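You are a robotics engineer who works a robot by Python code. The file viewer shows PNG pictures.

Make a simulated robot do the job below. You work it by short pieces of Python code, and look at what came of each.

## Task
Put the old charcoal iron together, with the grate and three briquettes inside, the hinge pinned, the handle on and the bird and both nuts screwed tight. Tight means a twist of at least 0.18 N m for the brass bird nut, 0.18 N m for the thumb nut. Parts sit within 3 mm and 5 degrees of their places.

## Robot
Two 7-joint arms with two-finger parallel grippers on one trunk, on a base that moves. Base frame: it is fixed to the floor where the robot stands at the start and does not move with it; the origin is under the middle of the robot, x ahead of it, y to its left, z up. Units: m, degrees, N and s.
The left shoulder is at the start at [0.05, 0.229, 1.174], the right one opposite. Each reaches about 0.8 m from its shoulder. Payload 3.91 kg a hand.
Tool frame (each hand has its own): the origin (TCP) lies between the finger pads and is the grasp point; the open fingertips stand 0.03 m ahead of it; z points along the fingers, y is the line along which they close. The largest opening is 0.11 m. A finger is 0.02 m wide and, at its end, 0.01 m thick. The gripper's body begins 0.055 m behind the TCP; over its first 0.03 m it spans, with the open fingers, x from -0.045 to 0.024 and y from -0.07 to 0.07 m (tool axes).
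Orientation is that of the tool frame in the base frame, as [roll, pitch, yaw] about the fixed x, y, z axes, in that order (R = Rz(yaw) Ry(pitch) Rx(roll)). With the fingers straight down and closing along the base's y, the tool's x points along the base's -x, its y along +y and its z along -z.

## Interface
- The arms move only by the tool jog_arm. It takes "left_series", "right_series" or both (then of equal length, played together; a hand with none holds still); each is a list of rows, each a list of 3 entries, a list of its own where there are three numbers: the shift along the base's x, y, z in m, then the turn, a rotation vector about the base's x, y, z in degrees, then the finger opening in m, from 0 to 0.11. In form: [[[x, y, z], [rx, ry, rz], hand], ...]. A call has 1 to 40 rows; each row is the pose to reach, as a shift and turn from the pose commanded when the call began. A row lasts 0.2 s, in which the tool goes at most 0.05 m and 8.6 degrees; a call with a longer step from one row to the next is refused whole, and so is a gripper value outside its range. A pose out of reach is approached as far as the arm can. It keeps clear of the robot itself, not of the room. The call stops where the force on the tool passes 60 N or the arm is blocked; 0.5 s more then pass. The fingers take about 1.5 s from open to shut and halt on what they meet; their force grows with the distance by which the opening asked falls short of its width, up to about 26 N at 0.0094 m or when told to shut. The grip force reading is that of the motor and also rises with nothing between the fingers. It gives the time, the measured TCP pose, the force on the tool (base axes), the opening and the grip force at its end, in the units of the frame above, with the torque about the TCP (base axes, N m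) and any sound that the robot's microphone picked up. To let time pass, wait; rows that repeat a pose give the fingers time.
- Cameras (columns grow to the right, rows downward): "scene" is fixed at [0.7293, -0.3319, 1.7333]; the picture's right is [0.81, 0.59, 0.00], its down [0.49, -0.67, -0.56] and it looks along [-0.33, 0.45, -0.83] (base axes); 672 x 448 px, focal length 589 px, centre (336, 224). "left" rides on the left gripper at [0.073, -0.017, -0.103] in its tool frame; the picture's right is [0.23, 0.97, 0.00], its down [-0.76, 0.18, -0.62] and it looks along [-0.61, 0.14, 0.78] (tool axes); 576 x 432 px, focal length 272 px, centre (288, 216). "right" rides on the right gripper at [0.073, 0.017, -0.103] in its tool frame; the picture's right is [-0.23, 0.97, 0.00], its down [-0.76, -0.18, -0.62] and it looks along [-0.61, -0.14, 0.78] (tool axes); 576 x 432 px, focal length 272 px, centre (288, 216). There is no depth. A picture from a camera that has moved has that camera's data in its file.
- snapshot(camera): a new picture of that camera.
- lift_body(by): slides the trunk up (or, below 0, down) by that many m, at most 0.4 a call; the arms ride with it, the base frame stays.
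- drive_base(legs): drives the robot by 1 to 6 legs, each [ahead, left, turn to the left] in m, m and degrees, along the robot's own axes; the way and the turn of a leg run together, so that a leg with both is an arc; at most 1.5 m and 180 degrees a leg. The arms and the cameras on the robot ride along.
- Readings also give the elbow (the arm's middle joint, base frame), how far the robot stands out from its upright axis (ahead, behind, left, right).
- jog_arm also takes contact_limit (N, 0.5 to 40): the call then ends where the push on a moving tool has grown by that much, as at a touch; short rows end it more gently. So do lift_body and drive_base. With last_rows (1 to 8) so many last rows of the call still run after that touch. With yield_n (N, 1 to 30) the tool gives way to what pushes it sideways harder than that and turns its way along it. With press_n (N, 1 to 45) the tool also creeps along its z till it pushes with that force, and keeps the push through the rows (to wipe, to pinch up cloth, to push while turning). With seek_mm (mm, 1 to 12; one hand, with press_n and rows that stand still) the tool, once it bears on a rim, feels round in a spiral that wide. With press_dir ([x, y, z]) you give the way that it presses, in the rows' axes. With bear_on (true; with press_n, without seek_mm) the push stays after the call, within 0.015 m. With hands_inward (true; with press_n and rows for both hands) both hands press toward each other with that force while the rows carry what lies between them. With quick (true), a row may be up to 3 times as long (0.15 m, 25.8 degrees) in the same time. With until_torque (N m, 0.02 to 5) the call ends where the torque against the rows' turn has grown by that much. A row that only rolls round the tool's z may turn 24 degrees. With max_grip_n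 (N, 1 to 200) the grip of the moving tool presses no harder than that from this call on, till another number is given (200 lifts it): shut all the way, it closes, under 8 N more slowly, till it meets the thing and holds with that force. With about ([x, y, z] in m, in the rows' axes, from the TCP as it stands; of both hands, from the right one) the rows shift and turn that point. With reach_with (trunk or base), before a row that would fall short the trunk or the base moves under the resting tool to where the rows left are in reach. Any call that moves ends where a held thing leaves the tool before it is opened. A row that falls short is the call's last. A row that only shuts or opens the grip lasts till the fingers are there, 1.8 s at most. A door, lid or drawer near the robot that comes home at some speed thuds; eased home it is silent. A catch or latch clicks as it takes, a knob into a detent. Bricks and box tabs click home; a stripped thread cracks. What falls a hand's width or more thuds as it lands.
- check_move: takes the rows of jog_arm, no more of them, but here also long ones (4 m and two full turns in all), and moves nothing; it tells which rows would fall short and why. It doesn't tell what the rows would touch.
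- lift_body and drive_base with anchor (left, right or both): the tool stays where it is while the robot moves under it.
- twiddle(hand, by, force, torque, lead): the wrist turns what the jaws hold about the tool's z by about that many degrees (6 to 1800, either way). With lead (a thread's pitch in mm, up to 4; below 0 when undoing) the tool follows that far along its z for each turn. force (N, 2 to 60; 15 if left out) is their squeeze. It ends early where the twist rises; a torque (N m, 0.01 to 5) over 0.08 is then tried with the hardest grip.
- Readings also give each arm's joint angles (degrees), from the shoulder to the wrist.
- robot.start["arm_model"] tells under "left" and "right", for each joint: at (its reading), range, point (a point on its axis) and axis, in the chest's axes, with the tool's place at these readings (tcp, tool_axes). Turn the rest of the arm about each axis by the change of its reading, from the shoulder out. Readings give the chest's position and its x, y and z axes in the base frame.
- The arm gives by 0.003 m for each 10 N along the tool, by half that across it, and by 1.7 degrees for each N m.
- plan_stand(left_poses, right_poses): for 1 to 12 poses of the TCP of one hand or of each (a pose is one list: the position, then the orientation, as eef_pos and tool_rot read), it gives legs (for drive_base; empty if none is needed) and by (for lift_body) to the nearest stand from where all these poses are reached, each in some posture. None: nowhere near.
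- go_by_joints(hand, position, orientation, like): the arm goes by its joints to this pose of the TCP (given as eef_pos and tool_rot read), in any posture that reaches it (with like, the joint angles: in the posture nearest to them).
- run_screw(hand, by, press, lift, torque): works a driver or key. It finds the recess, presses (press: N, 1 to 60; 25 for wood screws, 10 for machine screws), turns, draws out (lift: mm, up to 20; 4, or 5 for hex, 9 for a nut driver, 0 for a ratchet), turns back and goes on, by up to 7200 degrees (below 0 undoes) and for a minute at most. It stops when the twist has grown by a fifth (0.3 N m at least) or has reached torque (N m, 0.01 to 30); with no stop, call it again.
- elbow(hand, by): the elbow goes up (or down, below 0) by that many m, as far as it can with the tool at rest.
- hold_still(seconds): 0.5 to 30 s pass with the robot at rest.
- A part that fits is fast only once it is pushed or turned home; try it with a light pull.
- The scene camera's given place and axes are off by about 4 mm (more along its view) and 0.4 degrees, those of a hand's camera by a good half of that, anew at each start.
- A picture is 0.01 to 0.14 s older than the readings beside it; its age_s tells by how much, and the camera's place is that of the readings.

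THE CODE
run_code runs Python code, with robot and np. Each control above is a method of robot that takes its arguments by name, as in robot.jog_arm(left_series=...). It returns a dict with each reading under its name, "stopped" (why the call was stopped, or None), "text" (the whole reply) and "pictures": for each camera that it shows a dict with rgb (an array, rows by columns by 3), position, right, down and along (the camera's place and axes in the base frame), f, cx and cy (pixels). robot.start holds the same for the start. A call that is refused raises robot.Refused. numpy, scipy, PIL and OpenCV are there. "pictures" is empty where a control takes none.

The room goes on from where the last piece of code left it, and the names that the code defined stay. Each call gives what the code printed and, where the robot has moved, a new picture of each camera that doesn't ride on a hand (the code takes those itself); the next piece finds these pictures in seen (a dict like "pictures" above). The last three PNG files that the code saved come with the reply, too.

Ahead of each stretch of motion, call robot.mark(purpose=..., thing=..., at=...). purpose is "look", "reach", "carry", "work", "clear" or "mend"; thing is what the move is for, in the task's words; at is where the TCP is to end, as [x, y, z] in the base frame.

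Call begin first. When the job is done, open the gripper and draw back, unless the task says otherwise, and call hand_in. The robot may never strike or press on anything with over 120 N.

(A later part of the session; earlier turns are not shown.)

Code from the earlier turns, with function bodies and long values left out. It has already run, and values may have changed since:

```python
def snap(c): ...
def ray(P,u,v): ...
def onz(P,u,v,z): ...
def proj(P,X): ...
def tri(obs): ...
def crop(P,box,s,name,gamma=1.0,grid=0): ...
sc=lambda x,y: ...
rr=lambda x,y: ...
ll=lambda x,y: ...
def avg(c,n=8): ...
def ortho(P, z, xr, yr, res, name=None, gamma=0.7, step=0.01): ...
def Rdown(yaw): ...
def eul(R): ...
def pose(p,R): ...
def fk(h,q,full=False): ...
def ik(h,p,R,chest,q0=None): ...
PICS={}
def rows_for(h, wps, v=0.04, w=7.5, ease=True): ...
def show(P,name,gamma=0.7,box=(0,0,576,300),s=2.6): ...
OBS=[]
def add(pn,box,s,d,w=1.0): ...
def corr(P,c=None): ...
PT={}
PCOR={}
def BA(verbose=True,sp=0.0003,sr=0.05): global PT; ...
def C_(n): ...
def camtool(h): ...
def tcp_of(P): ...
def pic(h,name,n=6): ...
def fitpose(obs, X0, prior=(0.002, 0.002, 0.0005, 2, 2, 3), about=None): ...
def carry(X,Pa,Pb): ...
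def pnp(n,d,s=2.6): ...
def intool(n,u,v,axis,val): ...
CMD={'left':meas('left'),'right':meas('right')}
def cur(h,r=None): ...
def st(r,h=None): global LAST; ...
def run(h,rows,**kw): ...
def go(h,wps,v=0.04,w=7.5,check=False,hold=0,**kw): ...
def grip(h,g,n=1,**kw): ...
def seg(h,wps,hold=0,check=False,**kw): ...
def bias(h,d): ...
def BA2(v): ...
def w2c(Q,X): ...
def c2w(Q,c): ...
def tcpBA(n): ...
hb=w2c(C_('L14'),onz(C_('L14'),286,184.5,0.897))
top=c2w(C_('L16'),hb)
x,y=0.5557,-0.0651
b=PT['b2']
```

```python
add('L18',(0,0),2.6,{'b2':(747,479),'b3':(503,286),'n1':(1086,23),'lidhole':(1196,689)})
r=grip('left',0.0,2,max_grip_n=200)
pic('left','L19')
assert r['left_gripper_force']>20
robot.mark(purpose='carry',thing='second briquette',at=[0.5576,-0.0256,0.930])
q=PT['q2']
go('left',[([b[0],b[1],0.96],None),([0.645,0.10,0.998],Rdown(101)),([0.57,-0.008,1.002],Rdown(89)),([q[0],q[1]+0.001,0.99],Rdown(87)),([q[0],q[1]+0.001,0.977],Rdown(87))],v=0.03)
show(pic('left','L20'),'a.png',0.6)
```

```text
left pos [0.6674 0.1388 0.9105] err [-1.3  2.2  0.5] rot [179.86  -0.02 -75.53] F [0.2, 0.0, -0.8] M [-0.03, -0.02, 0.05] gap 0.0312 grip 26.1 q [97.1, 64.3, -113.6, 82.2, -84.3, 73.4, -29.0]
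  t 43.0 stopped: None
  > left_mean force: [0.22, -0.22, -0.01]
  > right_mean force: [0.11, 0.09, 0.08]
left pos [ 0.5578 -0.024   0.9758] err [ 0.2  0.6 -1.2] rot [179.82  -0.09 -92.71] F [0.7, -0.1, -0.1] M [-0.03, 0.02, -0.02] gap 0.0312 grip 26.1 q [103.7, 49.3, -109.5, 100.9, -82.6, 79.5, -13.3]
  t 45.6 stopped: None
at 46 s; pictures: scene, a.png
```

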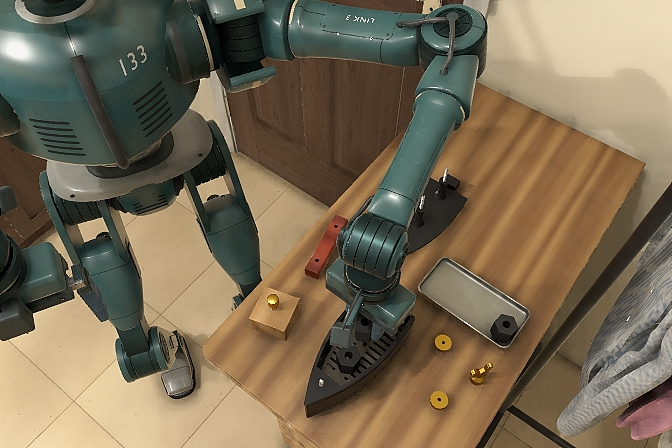

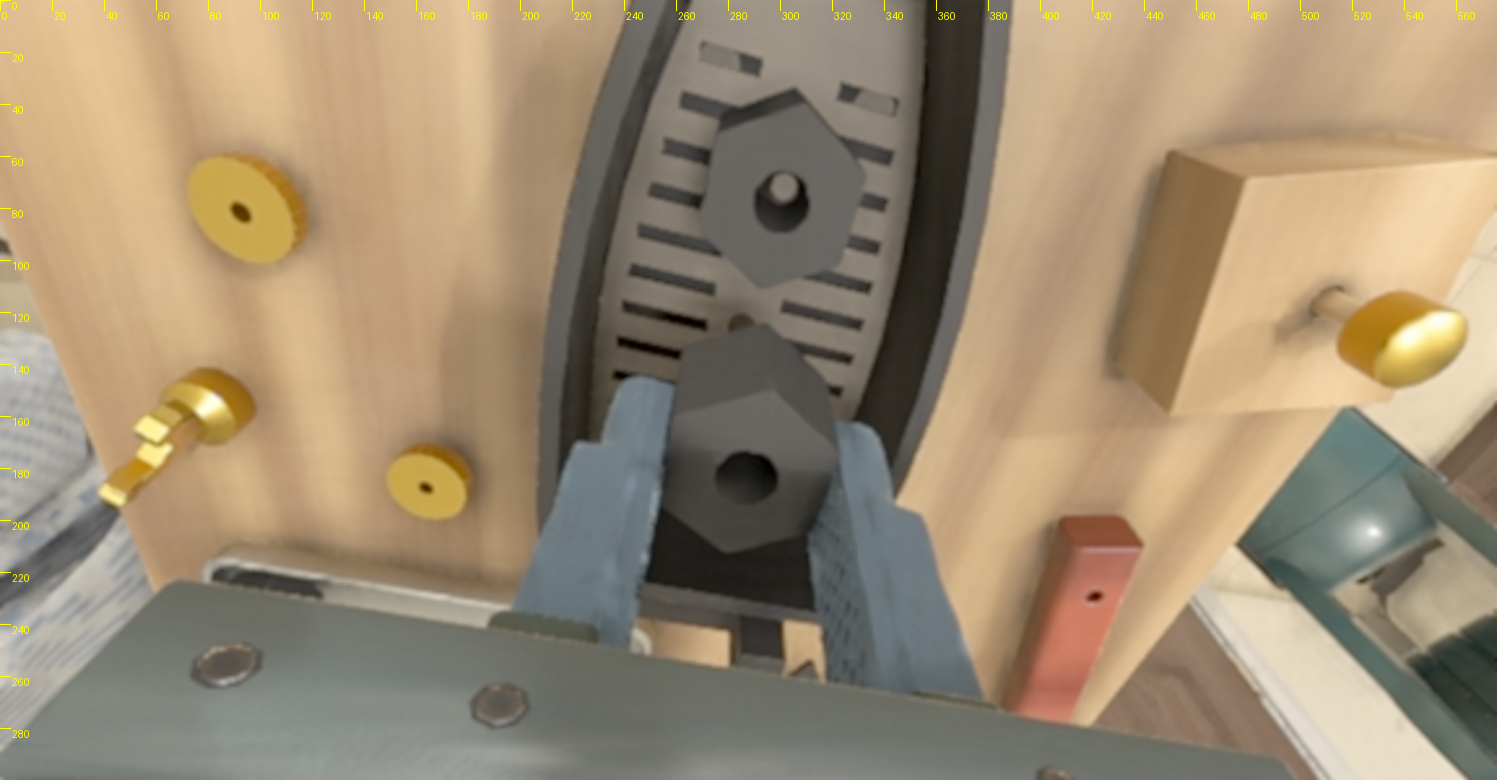

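```python
add('L20',(0,0),2.6,{'n2':(240,212),'n1':(426,487),'q1':(784,187),'hh1':(1094,596),'blkB':(1245,179),'blkC':(1171,416),'pin':(1420,345)})
BA2(['q1','q2','q3','b2','b3','pin'])
hb=w2c(C_('L18'),onz(C_('L18'),746/2.6,477.5/2.6,0.897))
top=c2w(C_('L20'),hb);print(top,PT['q2']-top,tcpBA('L20')[0],tcpBA('L18')[0],tcpBA('L17')[0],CMD['left'][0])
Q=C_('L18')
for x,y in [(386,270),(434,169),(561,184),(621,300),(568,386),(456,374)]:
    c=onz(Q,x/2.6,y/2.6,0.897)-PT['b3'];print(np.degrees(np.arctan2(c[1],c[0]))%60,np.linalg.norm(c))
```

```text
rms 0.3001339155412396 fg [-0.0005  0.0004 -0.0005] fres [ 0.3 -0.1  0.8 -0.  -0.   0.8 -0.1  0.2 -0.3 -0.8 -0.  -0.2  0.1 -0.2  0.1  0.  -0.4  0.2  0.4  0.3 -0.7 -0.  -0.4  0. ]
left [0.54 0.44 2.34] [-0.11  0.19 -0.19] sd [0.21 0.62 0.85] [0.07 0.07 0.07]
right [1.34 1.81 2.72] [-0.2   0.05  0.11] sd [1.18 1.4  1.5 ] [0.17 0.14 0.14]
scene [-0.38 -2.58  3.84] [-0.36 -0.12 -0.16] sd [2.04 2.18 1.76] [0.13 0.12 0.09]
  out ('L2', 'l1bi') [-0.1 -1.3]
  out ('L2', 'l2fi') [-1.1 -0.8]
  out ('L1', 'ci3') [-1.1 -0. ]
  out ('R0', 'b1') [-1.1  0.4]
  out ('L6', 'ci1') [-1.2  0.1]
  out ('L9', 'l2fi') [-0.5  1.7]
  out ('L10', 'ci2') [ 0.2 -1.1]
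  out ('L16', 'pin') [-0. -1.]
q1 [ 0.5559 -0.0661  0.9057]
q2 [ 0.5581 -0.0254  0.9174]
q3 [0.5602 0.0153 0.9054]
b2 [0.6687 0.1366 0.8973]
b3 [0.7188 0.1234 0.897 ]
pin [ 0.4166 -0.0653  0.9304]
[ 0.5571 -0.0272  0.9644] [ 0.001   0.0019 -0.047 ] [ 0.5571 -0.0245  0.9764] [0.668  0.1392 0.909 ] [ 0.5567 -0.0646  0.9315] [ 0.5576 -0.0246  0.977 ]
19.75326154652229 0.01760103274325173
18.792433462250365 0.01741018274074291
19.243301912687983 0.018362313299845532
21.268508111012494 0.018336591530487004
22.24366775831723 0.018238623425054633
20.475316666595134 0.018158474737501058
at 46 s; pictures: none, as the robot has not moved
```

```python
x,y=0.5580,-0.0232
r=seg('left',[([x,y,0.970],None,0.005),([x,y,0.960],None,0.0025),([x,y,0.932],None,0.005),([x,y,0.923],None,0.0015)],contact_limit=5)
show(pic('left','L21'),'a.png',0.6)
```

```text
left pos [ 0.5577 -0.0224  0.9279] err [-0.3  0.8  0. ] rot [179.79  -0.09 -92.61] F [0.5, 0.3, 1.3] M [0.02, -0.02, -0.01] gap 0.0312 grip 25.6 q [98.2, 48.9, -111.1, 100.0, -86.9, 74.3, -13.0]
  t 49.7 stopped: stopped in row 18 (left hand): the force on the tool changed by as much as was asked; the commanded pose now lies on the row's line, as far along as the tool got
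at 50 s; pictures: scene, a.png
```

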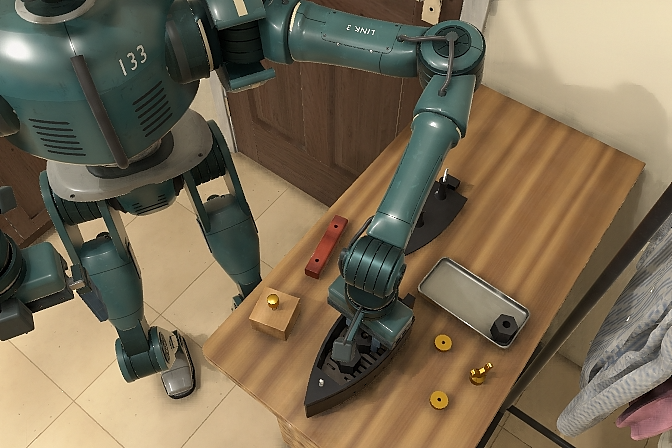

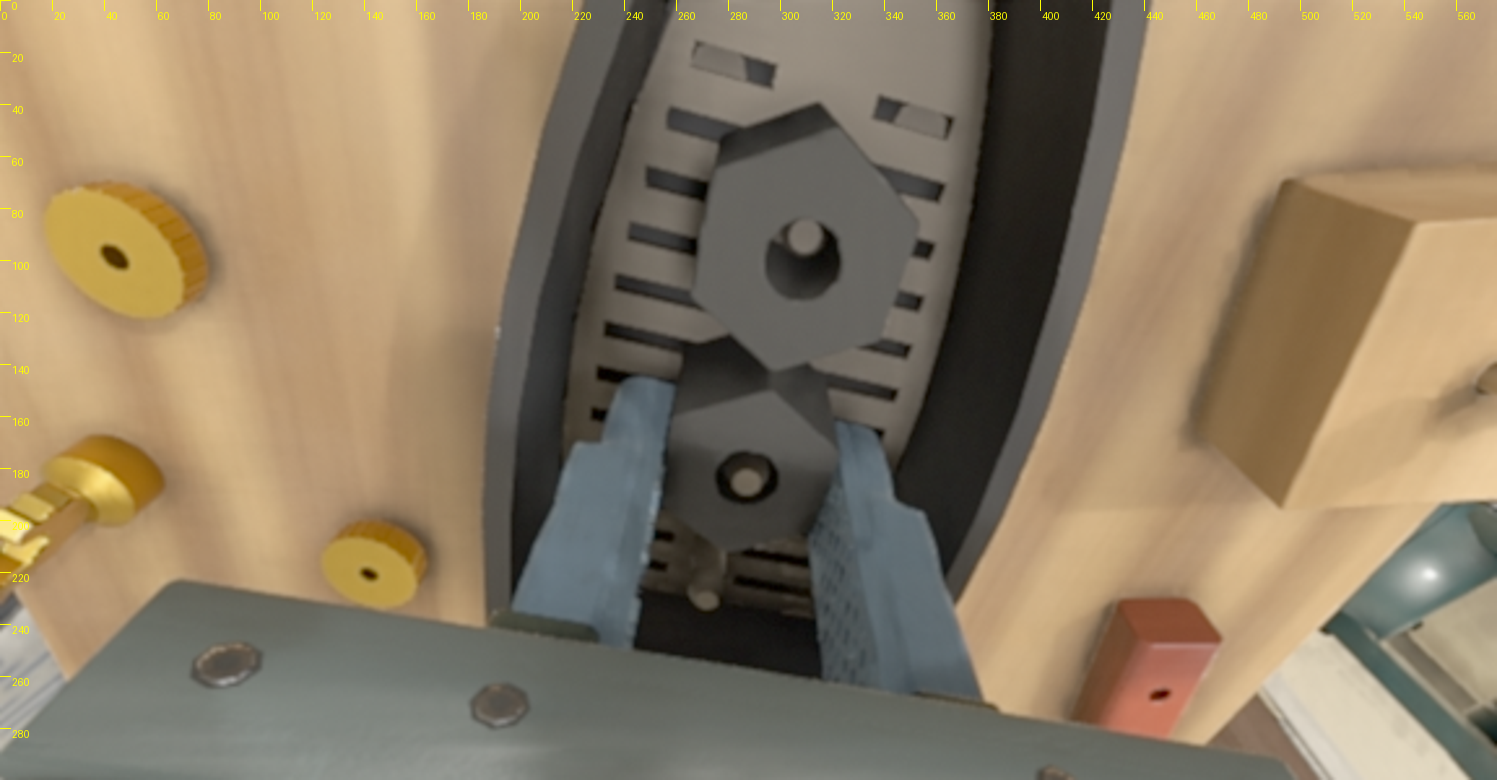

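```python
add('L21',(0,0),2.6,{'n2':(114,257),'n1':(368,574),'q1':(805,238),'q2':(746,482),'q3':(704,599),'hh1':(1160,694),'blkB':(1416,222),'blkC':(1284,509)})
o1,d1=ray(C_('S0'),600,288);o2,d2=ray(C_('L18'),40,228)
t=np.linalg.solve(np.array([d1[:2],-d2[:2]]).T,(o2-o1)[:2]);print('pole',o1[:2]+t[0]*d1[:2])
for u,v in [(640,262),(612,305),(590,365),(558,420)]: print([onz(C_('S0'),u,v,z) for z in (0.95,1.05,1.2)])
print([onz(C_('L18'),86,110,z) for z in (0.5,0.7,0.9)])
```

```text
pole [0.8152 0.3049]
[array([0.8366, 0.3075, 0.95  ]), array([0.8225, 0.2261, 1.05  ]), array([0.8014, 0.104 , 1.2   ])]
[array([0.8295, 0.213 , 0.95  ]), array([0.8163, 0.1437, 1.05  ]), array([0.7966, 0.0397, 1.2   ])]
[array([0.8396, 0.1081, 0.95  ]), array([0.8251, 0.0523, 1.05  ]), array([ 0.8034, -0.0316,  1.2   ])]
[array([0.8353, 0.0131, 0.95  ]), array([ 0.8214, -0.0306,  1.05  ]), array([ 0.8005, -0.0962,  1.2   ])]
[array([0.9526, 0.3867, 0.5   ]), array([0.8542, 0.2643, 0.7   ]), array([0.7558, 0.1418, 0.9   ])]
at 50 s; pictures: none, as the robot has not moved
```

```python
robot.mark(purpose='clear',thing='second briquette',at=[0.558,-0.0232,0.98])
grip('left',0.038)
b=PT['b3']+[0.0005,-0.0012,0]
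robot.mark(purpose='reach',thing='third briquette',at=[0.719,0.1234,0.910])
go('left',[([0.558,-0.0232,0.965],None,0.038),([0.572,-0.01,0.988],Rdown(86),0.044),([b[0]-0.012,b[1]-0.012,0.975],Rdown(81)),([b[0],b[1],0.95],Rdown(80.3)),([b[0],b[1],0.910],None)],v=0.03)
show(pic('left','L22'),'a.png',0.6)
```

```text
left pos [ 0.5582 -0.0237  0.9268] err [ 0.2 -0.5 -1.2] rot [179.75  -0.1  -93.29] F [0.8, 0.6, 0.4] M [0.0, 0.01, 0.01] gap 0.0381 grip 0.0 q [98.2, 48.9, -111.1, 100.0, -86.9, 74.3, -13.5]
  t 50.3 stopped: None
  > left_mean force: [-0.15, -0.05, 0.5]
  > right_mean force: [-0.1, -0.32, 0.05]
left pos [0.7187 0.1219 0.9104] err [-0.5 -0.3  0.4] rot [-179.88    0.06  -99.82] F [-0.2, 0.1, 0.4] M [-0.03, -0.02, 0.0] gap 0.044 grip 0.0 q [91.9, 54.9, -108.5, 64.9, -81.7, 75.2, -61.1]
  t 53.2 stopped: None
at 53 s; pictures: scene, a.png
```

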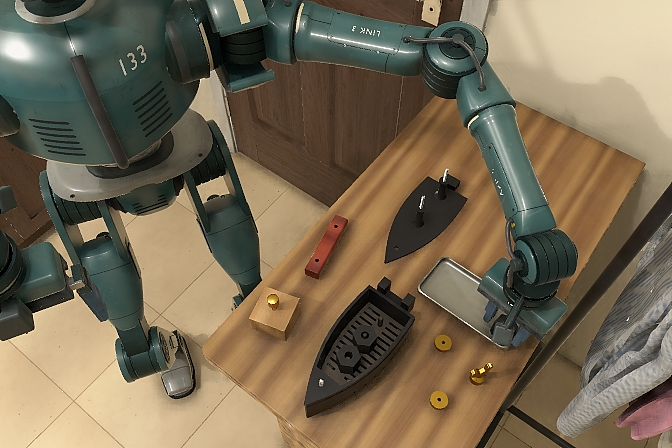

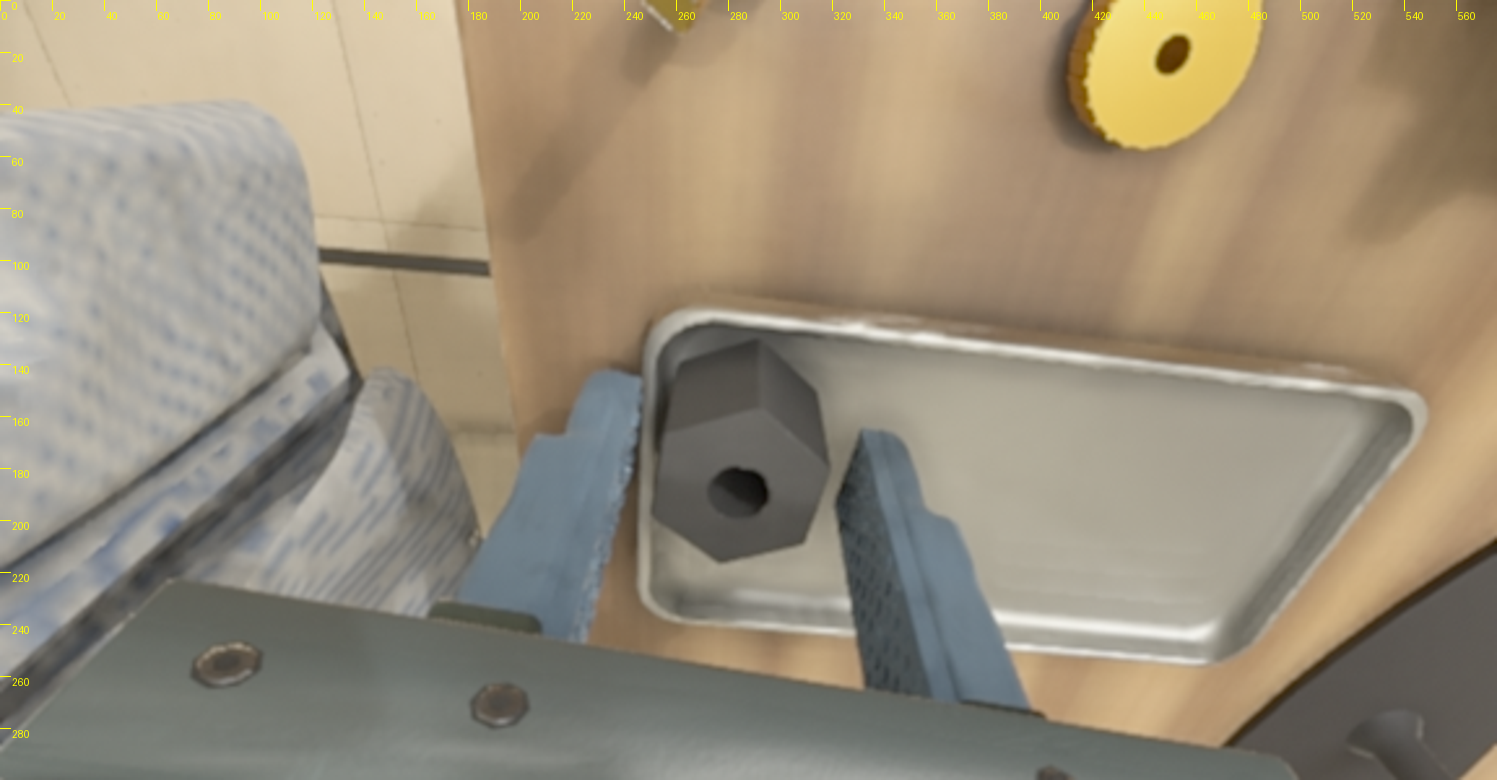

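```python
add('L22',(0,0),2.6,{'b3':(738,492),'n1':(1173,54)})
r=grip('left',0.0,2)
pic('left','L23')
assert r['left_gripper_force']>20 and 0.029<r['left_finger_gap']<0.033
robot.mark(purpose='carry',thing='third briquette',at=[0.5602,0.0153,0.929])
q=PT['q3']+[0.0003,-0.0012,0]
go('left',[([b[0],b[1],0.96],None),([0.69,0.10,1.002],Rdown(82)),([0.575,0.024,1.002],Rdown(86)),([q[0],q[1],0.99],Rdown(87)),([q[0],q[1],0.967],Rdown(87))],v=0.03)
show(pic('left','L24'),'a.png',0.6)
```

```text
left pos [0.7187 0.122  0.9106] err [-0.5 -0.2  0.6] rot [-179.85    0.06  -99.81] F [-0.1, -0.9, 0.1] M [-0.01, -0.02, 0.0] gap 0.031 grip 25.8 q [92.0, 55.0, -108.5, 64.9, -81.7, 75.2, -61.1]
  t 54.1 stopped: None
  > left_mean force: [0.03, -0.03, 0.05]
  > right_mean force: [-0.23, -0.04, 0.16]
left pos [0.5591 0.013  0.9653] err [-1.4 -1.1 -1.7] rot [-179.91   -0.11  -93.09] F [-0.1, 0.1, -1.2] M [-0.02, -0.01, 0.04] gap 0.031 grip 26.0 q [102.6, 56.2, -109.5, 104.8, -85.5, 79.4, -15.9]
  t 56.8 stopped: None
at 57 s; pictures: scene, a.png
```

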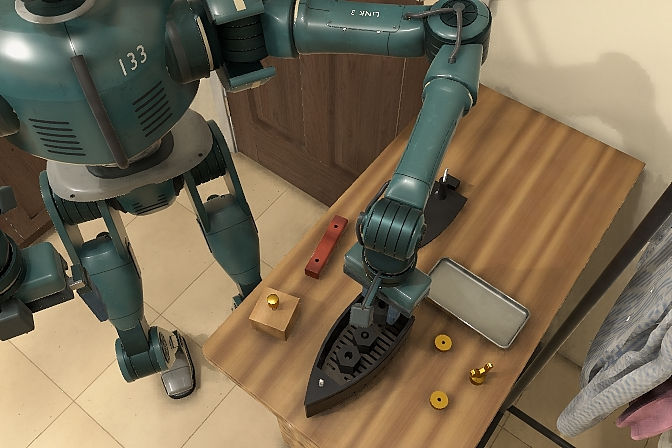

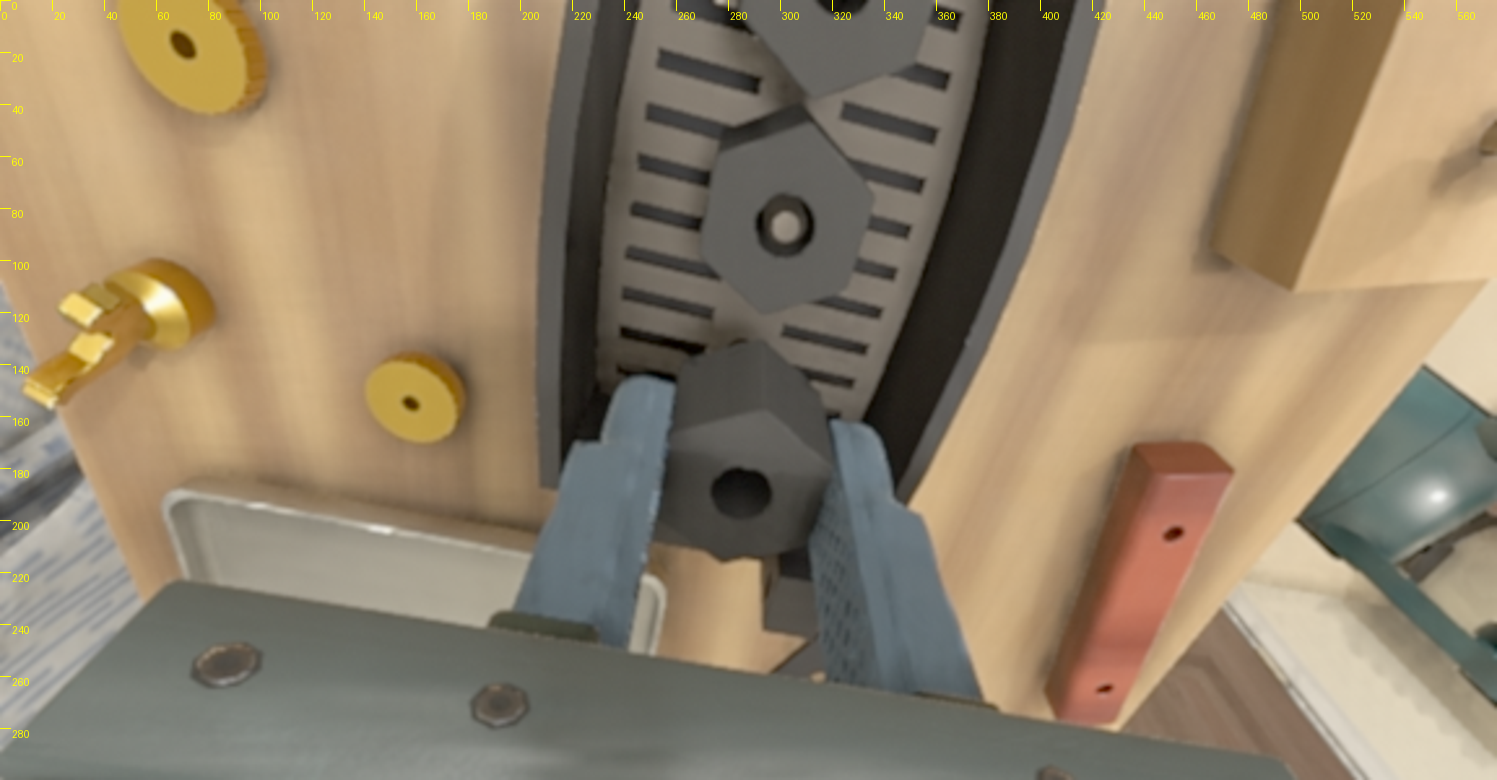

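```python
add('L24',(0,0),2.6,{'n2':(182,44),'n1':(410,403),'q2':(785,226),'hh1':(1173,534),'hh2':(1104,689),'blkC':(1294,291)})
BA2(['q1','q2','q3','b3','hh1','hh2','n1','n2'])
hb=w2c(C_('L22'),onz(C_('L22'),741.5/2.6,492.5/2.6,0.897))
top=c2w(C_('L24'),hb);print(top,PT['q3']-top,tcpBA('L24')[0],tcpBA('L22')[0],tcpBA('L21')[0],CMD['left'][0])
```

```text
rms 0.2989311519716588 fg [-0.0005  0.0004 -0.0005] fres [ 0.2 -0.1  0.8  0.  -0.   0.7 -0.1  0.2 -0.3 -0.8 -0.1 -0.2  0.1 -0.2  0.1  0.  -0.4  0.2  0.4  0.3 -0.7 -0.1 -0.4  0. ]
left [0.56 0.48 2.37] [-0.09  0.18 -0.18] sd [0.2  0.62 0.84] [0.07 0.07 0.07]
right [1.23 1.85 2.7 ] [-0.19  0.04  0.13] sd [1.16 1.39 1.49] [0.17 0.14 0.14]
scene [-0.66 -2.6   3.66] [-0.37 -0.1  -0.15] sd [2.01 2.16 1.71] [0.13 0.12 0.09]
  out ('L2', 'l1bi') [-0.1 -1.3]
  out ('L2', 'l2fi') [-1.1 -0.8]
  out ('L1', 'ci3') [-1.1 -0. ]
  out ('R0', 'b1') [-1.1  0.4]
  out ('L6', 'ci1') [-1.3  0.1]
  out ('L9', 'l2fi') [-0.5  1.7]
  out ('L10', 'ci2') [ 0.2 -1.1]
  out ('L9', 'q1') [-0.3  1. ]
  out ('L16', 'pin') [-0.1 -1. ]
q1 [ 0.556  -0.0661  0.9059]
q2 [ 0.5581 -0.0254  0.9173]
q3 [0.5603 0.0152 0.9055]
b3 [0.7189 0.1234 0.897 ]
hh1 [0.4116 0.05   0.8816]
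hh2 [0.3971 0.1233 0.8819]
n1 [0.6535 0.0524 0.8723]
n2 [ 0.6936 -0.0279  0.8725]
[0.5592 0.0146 0.9525] [ 0.0011  0.0006 -0.0469] [0.5589 0.0134 0.9654] [0.7178 0.1223 0.91  ] [ 0.5581 -0.0226  0.9278] [0.5605 0.0141 0.967 ]
at 57 s; pictures: none, as the robot has not moved
```

```python
bias('left',[-0.0007,0,-0.0005])
x,y=0.5607,0.0145
r=seg('left',[([x,y,0.961],None,0.005),([x,y,0.951],None,0.0025),([x,y,0.933],None,0.005),([x,y,0.924],None,0.0015)],contact_limit=5)
show(pic('left','L25'),'a.png',0.6)
for k in ['lidc1','lidc2','lidhole','lidtip','st1','st2','kbi','kbo','stud','c1','c2','l1bi','l1fi','l2fi','l2bi','l1fo','l1bo','l2fo','l2bo','hole1i','nose']: print(k,PT[k])
crop(PICS['L4'],(420,190,576,330),8,'b.png',0.6,10)
```

```text
left pos [0.5603 0.0144 0.9272] err [-0.4 -0.1  0. ] rot [-179.9    0.   -93. ] F [-0.9, 0.5, 0.4] M [-0.02, 0.0, -0.02] gap 0.031 grip 25.9 q [98.1, 55.8, -110.7, 103.9, -88.9, 75.3, -15.8]
  t 60.7 stopped: stopped in row 16 (left hand): the force on the tool changed by as much as was asked; the commanded pose now lies on the row's line, as far along as the tool got
lidc1 [0.463  0.3241 0.8638]
lidc2 [0.5477 0.3223 0.8634]
lidhole [0.5011 0.1571 0.864 ]
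lidtip [0.5    0.1227 0.8628]
st1 [0.5034 0.2249 0.9421]
st2 [0.5049 0.2989 0.9415]
kbi [0.4928 0.3425 0.8751]
kbo [0.5196 0.3421 0.8742]
stud [ 0.5529 -0.1249  0.9411]
c1 [0.5183 0.0433 0.9246]
c2 [0.6036 0.0392 0.9245]
l1bi [0.5463 0.0604 0.941 ]
l1fi [0.5565 0.0353 0.9603]
l2fi [0.5764 0.0413 0.941 ]
l2bi [0.5775 0.0591 0.9408]
l1fo [0.5325 0.0438 0.9404]
l1bo [0.5336 0.061  0.9412]
l2fo [0.5897 0.0406 0.9408]
l2bo [0.5902 0.0588 0.9402]
hole1i [0.5461 0.052  0.9334]
nose [ 0.5513 -0.1603  0.9249]
at 61 s; pictures: scene, a.png, b.png
```

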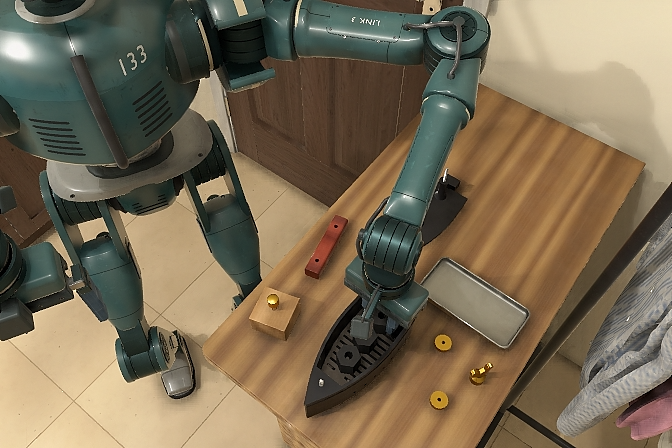

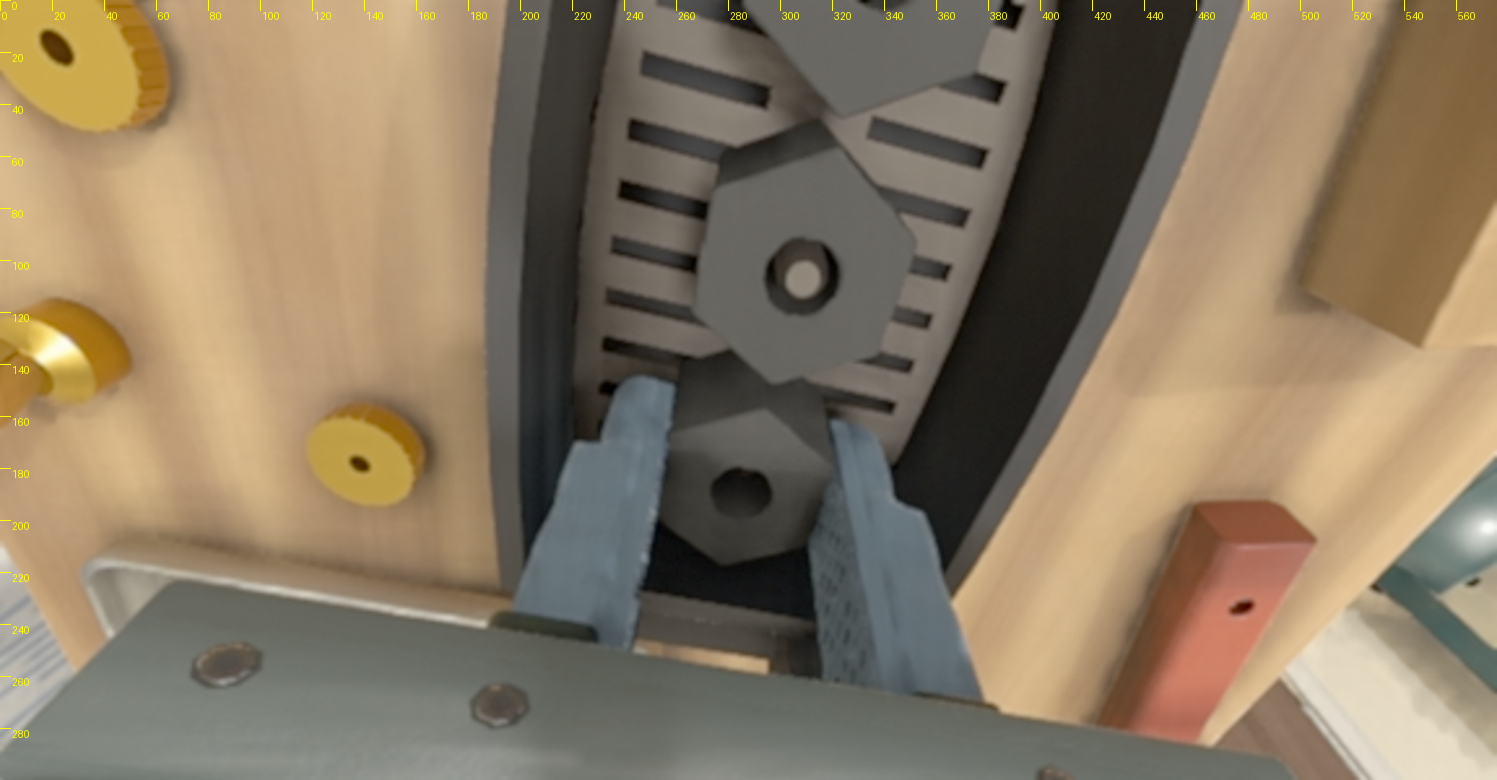

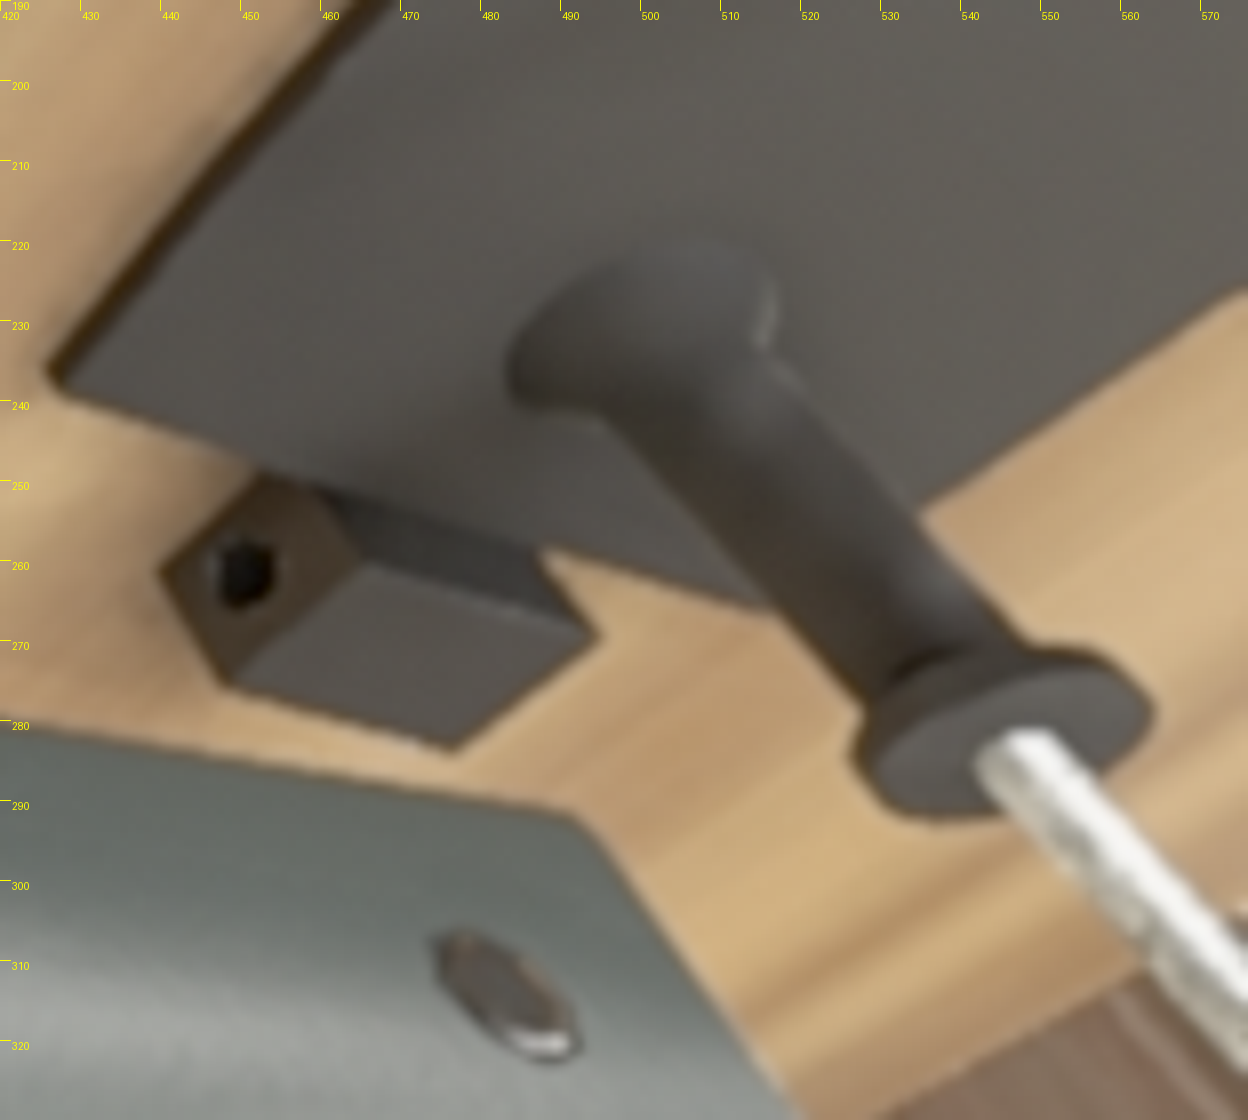

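```python
OBS[:]=[o for o in OBS if o[1]!='l1fi']
add('L4',(420,190),8,{'kbo':(221,688),'kfo':(362,561),'kfi':(603,634),'khole':(245,573)})
add('L3',(400,140),9,{'kfi':(588,560),'khole':(261,519)})
robot.mark(purpose='clear',thing='third briquette',at=[0.5607,0.0145,0.98])
grip('left',0.038)
robot.mark(purpose='reach',thing='lid',at=[0.504,0.262,0.946])
W=[([0.5607,0.0145,0.965],None,0.038),([0.556,0.035,1.0],Rdown(80),0.05),([0.508,0.245,1.005],Rdown(5),0.10),([0.504,0.2619,0.985],Rdown(-1.3)),([0.504,0.2619,0.947],None)]
go('left',W,v=0.03,check=True)
go('left',W,v=0.03)
show(pic('left','L26'),'a.png',0.6)
crop(pic('scene','S26'),(290,265,430,425),7,'b.png',0.6,10)
```

```text
left pos [0.5593 0.0146 0.9281] err [-1.4  0.1  1. ] rot [179.93  -0.15 -93.06] F [-0.2, 0.1, 0.5] M [-0.03, 0.02, 0.0] gap 0.0384 grip 0.1 q [98.1, 55.9, -110.7, 104.0, -88.9, 75.3, -15.8]
  t 61.2 stopped: None
  > left_mean force: [-0.37, 0.06, -0.02]
  > right_mean force: [-0.2, -0.18, -0.23]
16 every row is in reach
left pos [0.5058 0.2619 0.9487] err [ 1.8 -0.   1.7] rot [-179.95    0.1   178.8 ] F [-0.3, 0.0, -0.1] M [0.0, -0.03, 0.0] gap 0.0985 grip 0.0 q [105.2, 105.7, -109.5, 122.4, -96.1, 88.1, -133.7]
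  t 64.8 stopped: None
at 65 s; pictures: scene, a.png, b.png
```

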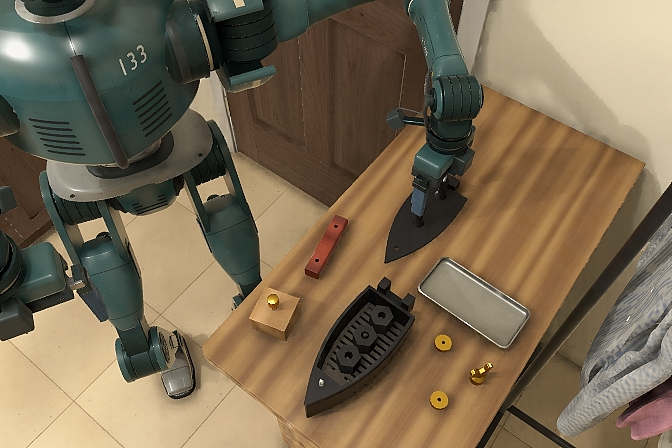

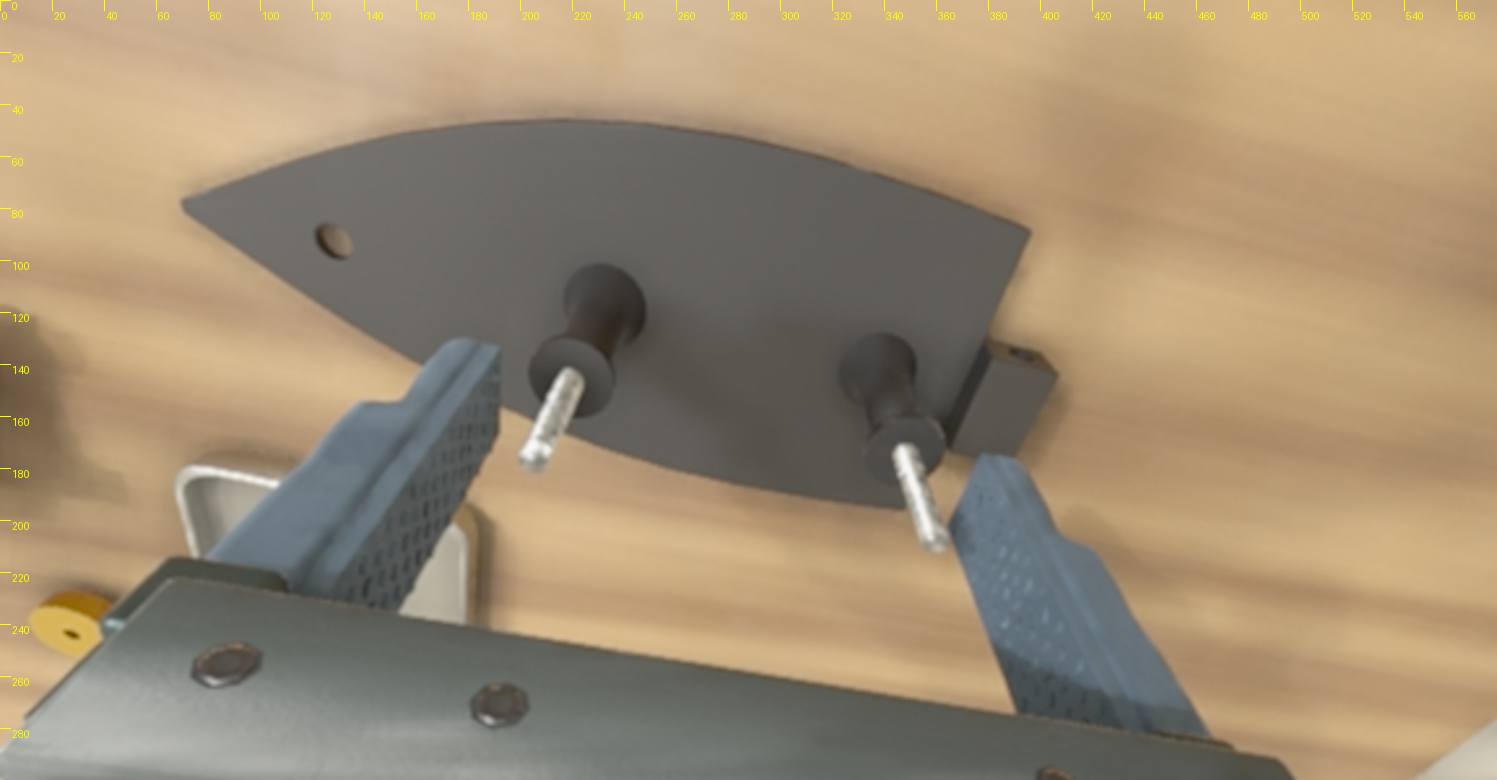

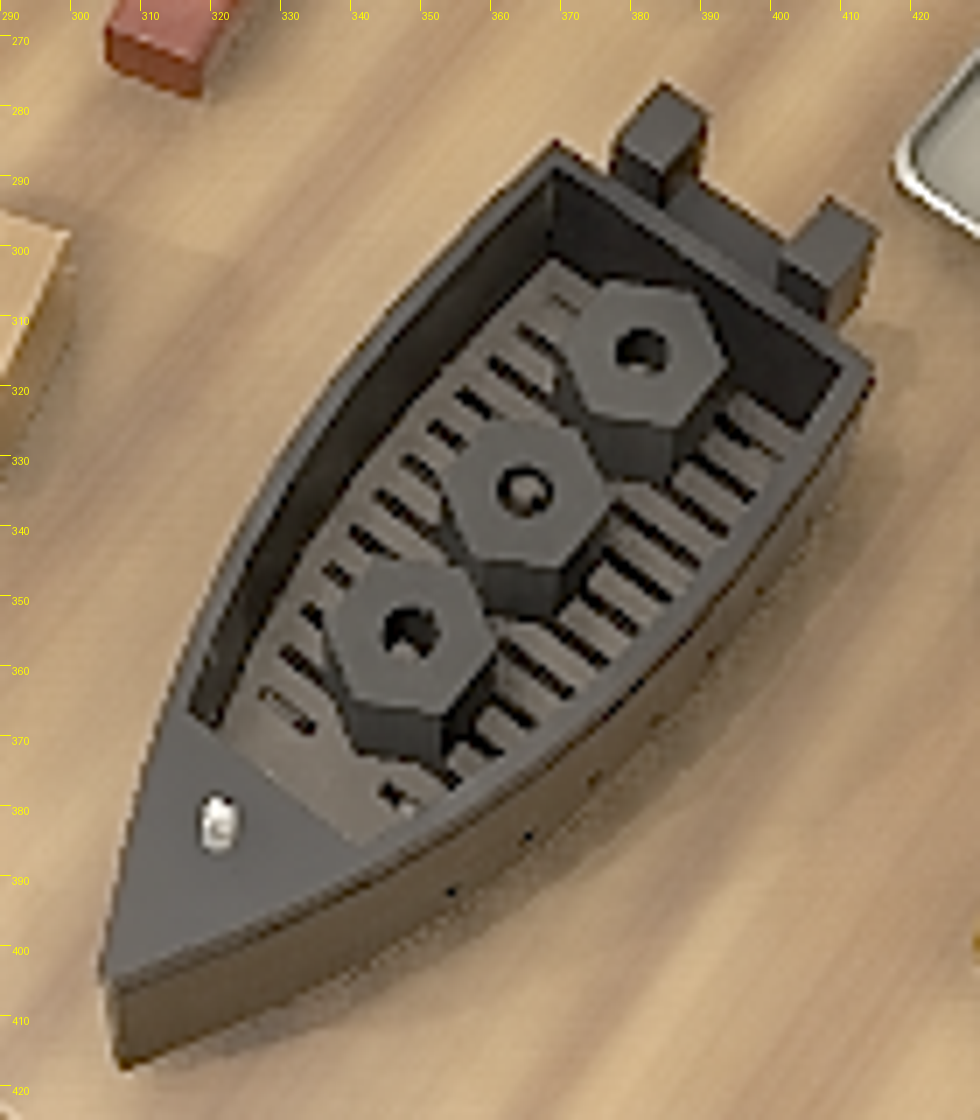

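```python
add('L26',(0,0),2.6,{'lidtip':(182,206),'lidhole':(334,241),'lidc1':(1033,232),'st1':(533,462),'st2':(936,544),'kbi':(1060,375),'kfi':(991,357),'n1':(71,634),'col1':(571,378),'col2':(905,452)})
add('L4',(420,190),8,{'col2':(1012,745)});add('L3',(400,140),9,{'col2':(877,522)})
add('L2',(240,55),6,{'col1':(703,596)},0.5);add('L1',(235,70),5,{'col1':(1156,400),'col2':(1425,339)},0.5)
BA2(['lidtip','lidhole','lidc1','lidc2','st1','st2','col1','col2','kbi','kbo','kfi','kfo','khole'])
p,R=tcpBA('L26');print(p)
for k in ['st1','st2','col1','col2']: print(k,R.inv().apply(PT[k]-p))
crop(PICS['L26'],(300,80,430,220),8,'a.png',0.6,10)
```

```text
rms 0.3009785246877863 fg [-0.0005  0.0004 -0.0005] fres [ 0.3 -0.   0.8  0.1 -0.   0.7 -0.1  0.2 -0.3 -0.8 -0.1 -0.2  0.1 -0.2  0.1  0.  -0.4  0.1  0.4  0.3 -0.7 -0.1 -0.4  0. ]
left [0.57 0.51 2.31] [-0.08  0.18 -0.16] sd [0.2  0.61 0.83] [0.06 0.06 0.07]
right [1.25 1.87 2.67] [-0.19  0.04  0.15] sd [1.16 1.39 1.49] [0.17 0.14 0.14]
scene [-0.63 -2.42  3.67] [-0.35 -0.1  -0.14] sd [1.98 2.14 1.69] [0.12 0.12 0.08]
  out ('L2', 'l1bi') [-0.1 -1.3]
  out ('L2', 'l2fi') [-1.1 -0.8]
  out ('L1', 'ci3') [-1.1 -0. ]
  out ('R0', 'b1') [-1.1  0.4]
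  out ('L6', 'ci1') [-1.3  0.1]
  out ('L9', 'l2fi') [-0.5  1.7]
  out ('L10', 'ci2') [ 0.2 -1.1]
  out ('L9', 'q1') [-0.3  1. ]
  out ('L16', 'pin') [-0.1 -1. ]
lidtip [0.5004 0.1226 0.8634]
lidhole [0.5012 0.1572 0.864 ]
lidc1 [0.4632 0.3246 0.8635]
lidc2 [0.5478 0.3222 0.8636]
st1 [0.5031 0.2241 0.943 ]
st2 [0.5055 0.2989 0.9422]
col1 [0.503  0.2238 0.9088]
col2 [0.505  0.2987 0.9088]
kbi [0.4922 0.3427 0.8748]
kbo [0.5196 0.3421 0.8743]
kfi [0.4916 0.3239 0.8743]
kfo [0.5195 0.3232 0.8743]
khole [0.5205 0.3334 0.8676]
[0.5053 0.2617 0.9481]
st1 [ 0.0014 -0.0377  0.0051]
st2 [0.0006 0.0372 0.0058]
col1 [ 0.0015 -0.0379  0.0393]
col2 [0.0011 0.037  0.0393]
at 65 s; pictures: a.png
```

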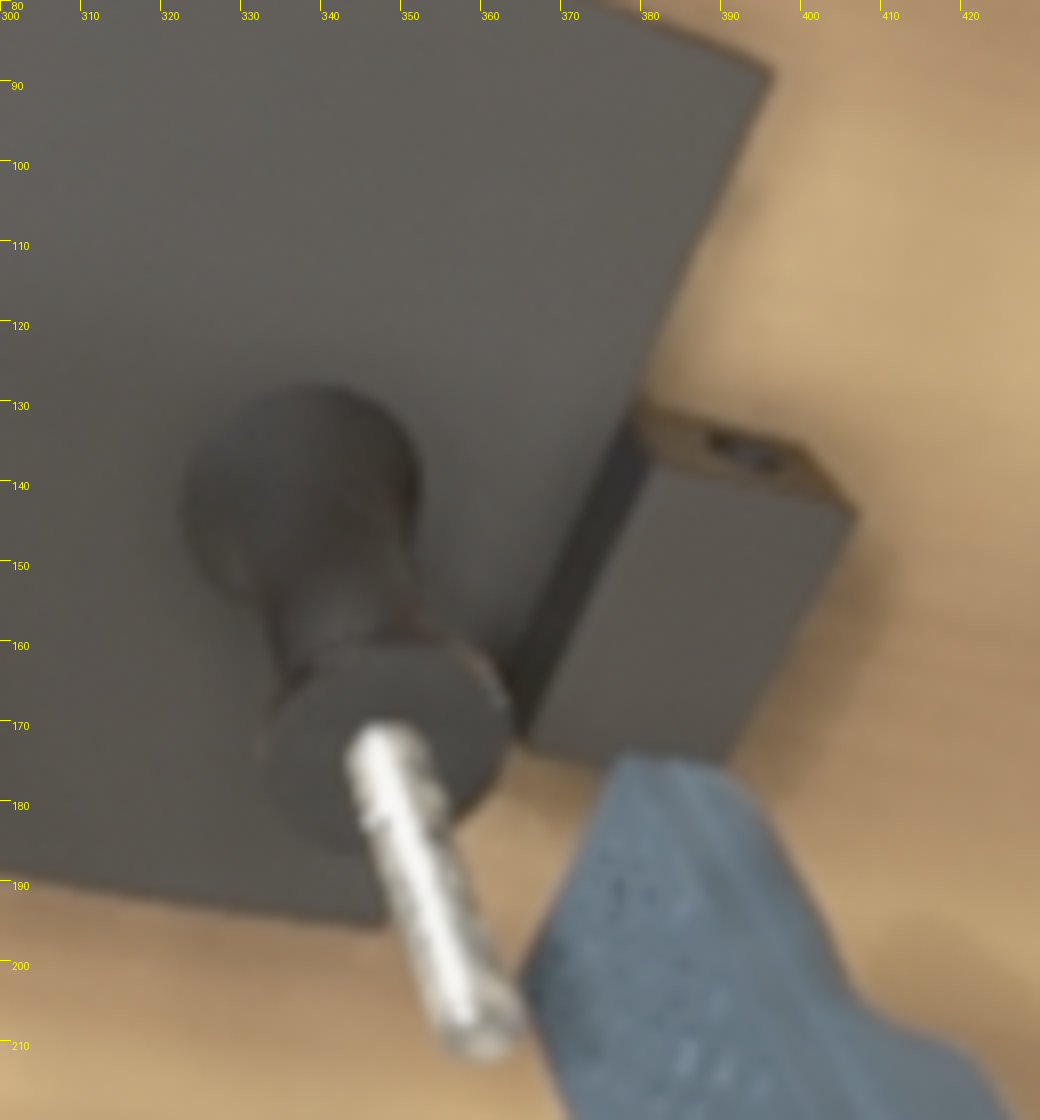

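```python
r=run('left',[[[-0.001,0,-0.005],[0,0,0],0.092],[[-0.001,0,-0.005],[0,0,0],0.088],[[-0.001,0,-0.005],[0,0,0],0.0],[[-0.001,0,-0.005],[0,0,0],0.0]])
pic('left','L27')
assert r['left_gripper_force']>20 and 0.075<r['left_finger_gap']<0.084
robot.mark(purpose='carry',thing='lid',at=[0.558,-0.0206,1.008])
p=CMD['left'][0]
go('left',[([p[0],p[1],0.99],None),([0.51,0.245,1.048],None),([0.554,0.0,1.048],Rdown(-2.6)),([0.5575,-0.0206,1.042],Rdown(-2.6)),([0.5575,-0.0206,1.030],None)],v=0.028)
show(pic('left','L28'),'a.png',0.6)
show(PICS['L27'],'b.png',0.6)
crop(pic('scene','S28'),(290,225,450,425),6,'c.png',0.6,10)
```

```text
left pos [0.5039 0.2613 0.9434] err [ 0.9 -0.6  1.4] rot [179.96   0.12 178.75] F [-0.5, 1.9, -1.0] M [-0.11, -0.14, -0.06] gap 0.0796 grip 26.0 q [107.2, 106.1, -112.0, 122.7, -97.0, 87.9, -133.6]
  t 66.6 stopped: None
  > left_mean force: [-0.08, -0.11, -0.04]
  > right_mean force: [0.11, 0.05, -0.06]
left pos [ 0.5589 -0.0192  1.0295] err [ 1.4  1.4 -0.5] rot [179.84  -0.01 177.45] F [0.5, 1.1, -5.8] M [0.04, -0.01, 0.01] gap 0.0796 grip 25.6 q [105.3, 50.8, -101.7, 100.5, -80.5, 88.7, -103.9]
  t 70.2 stopped: None
at 70 s; pictures: scene, a.png, b.png, c.png
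```

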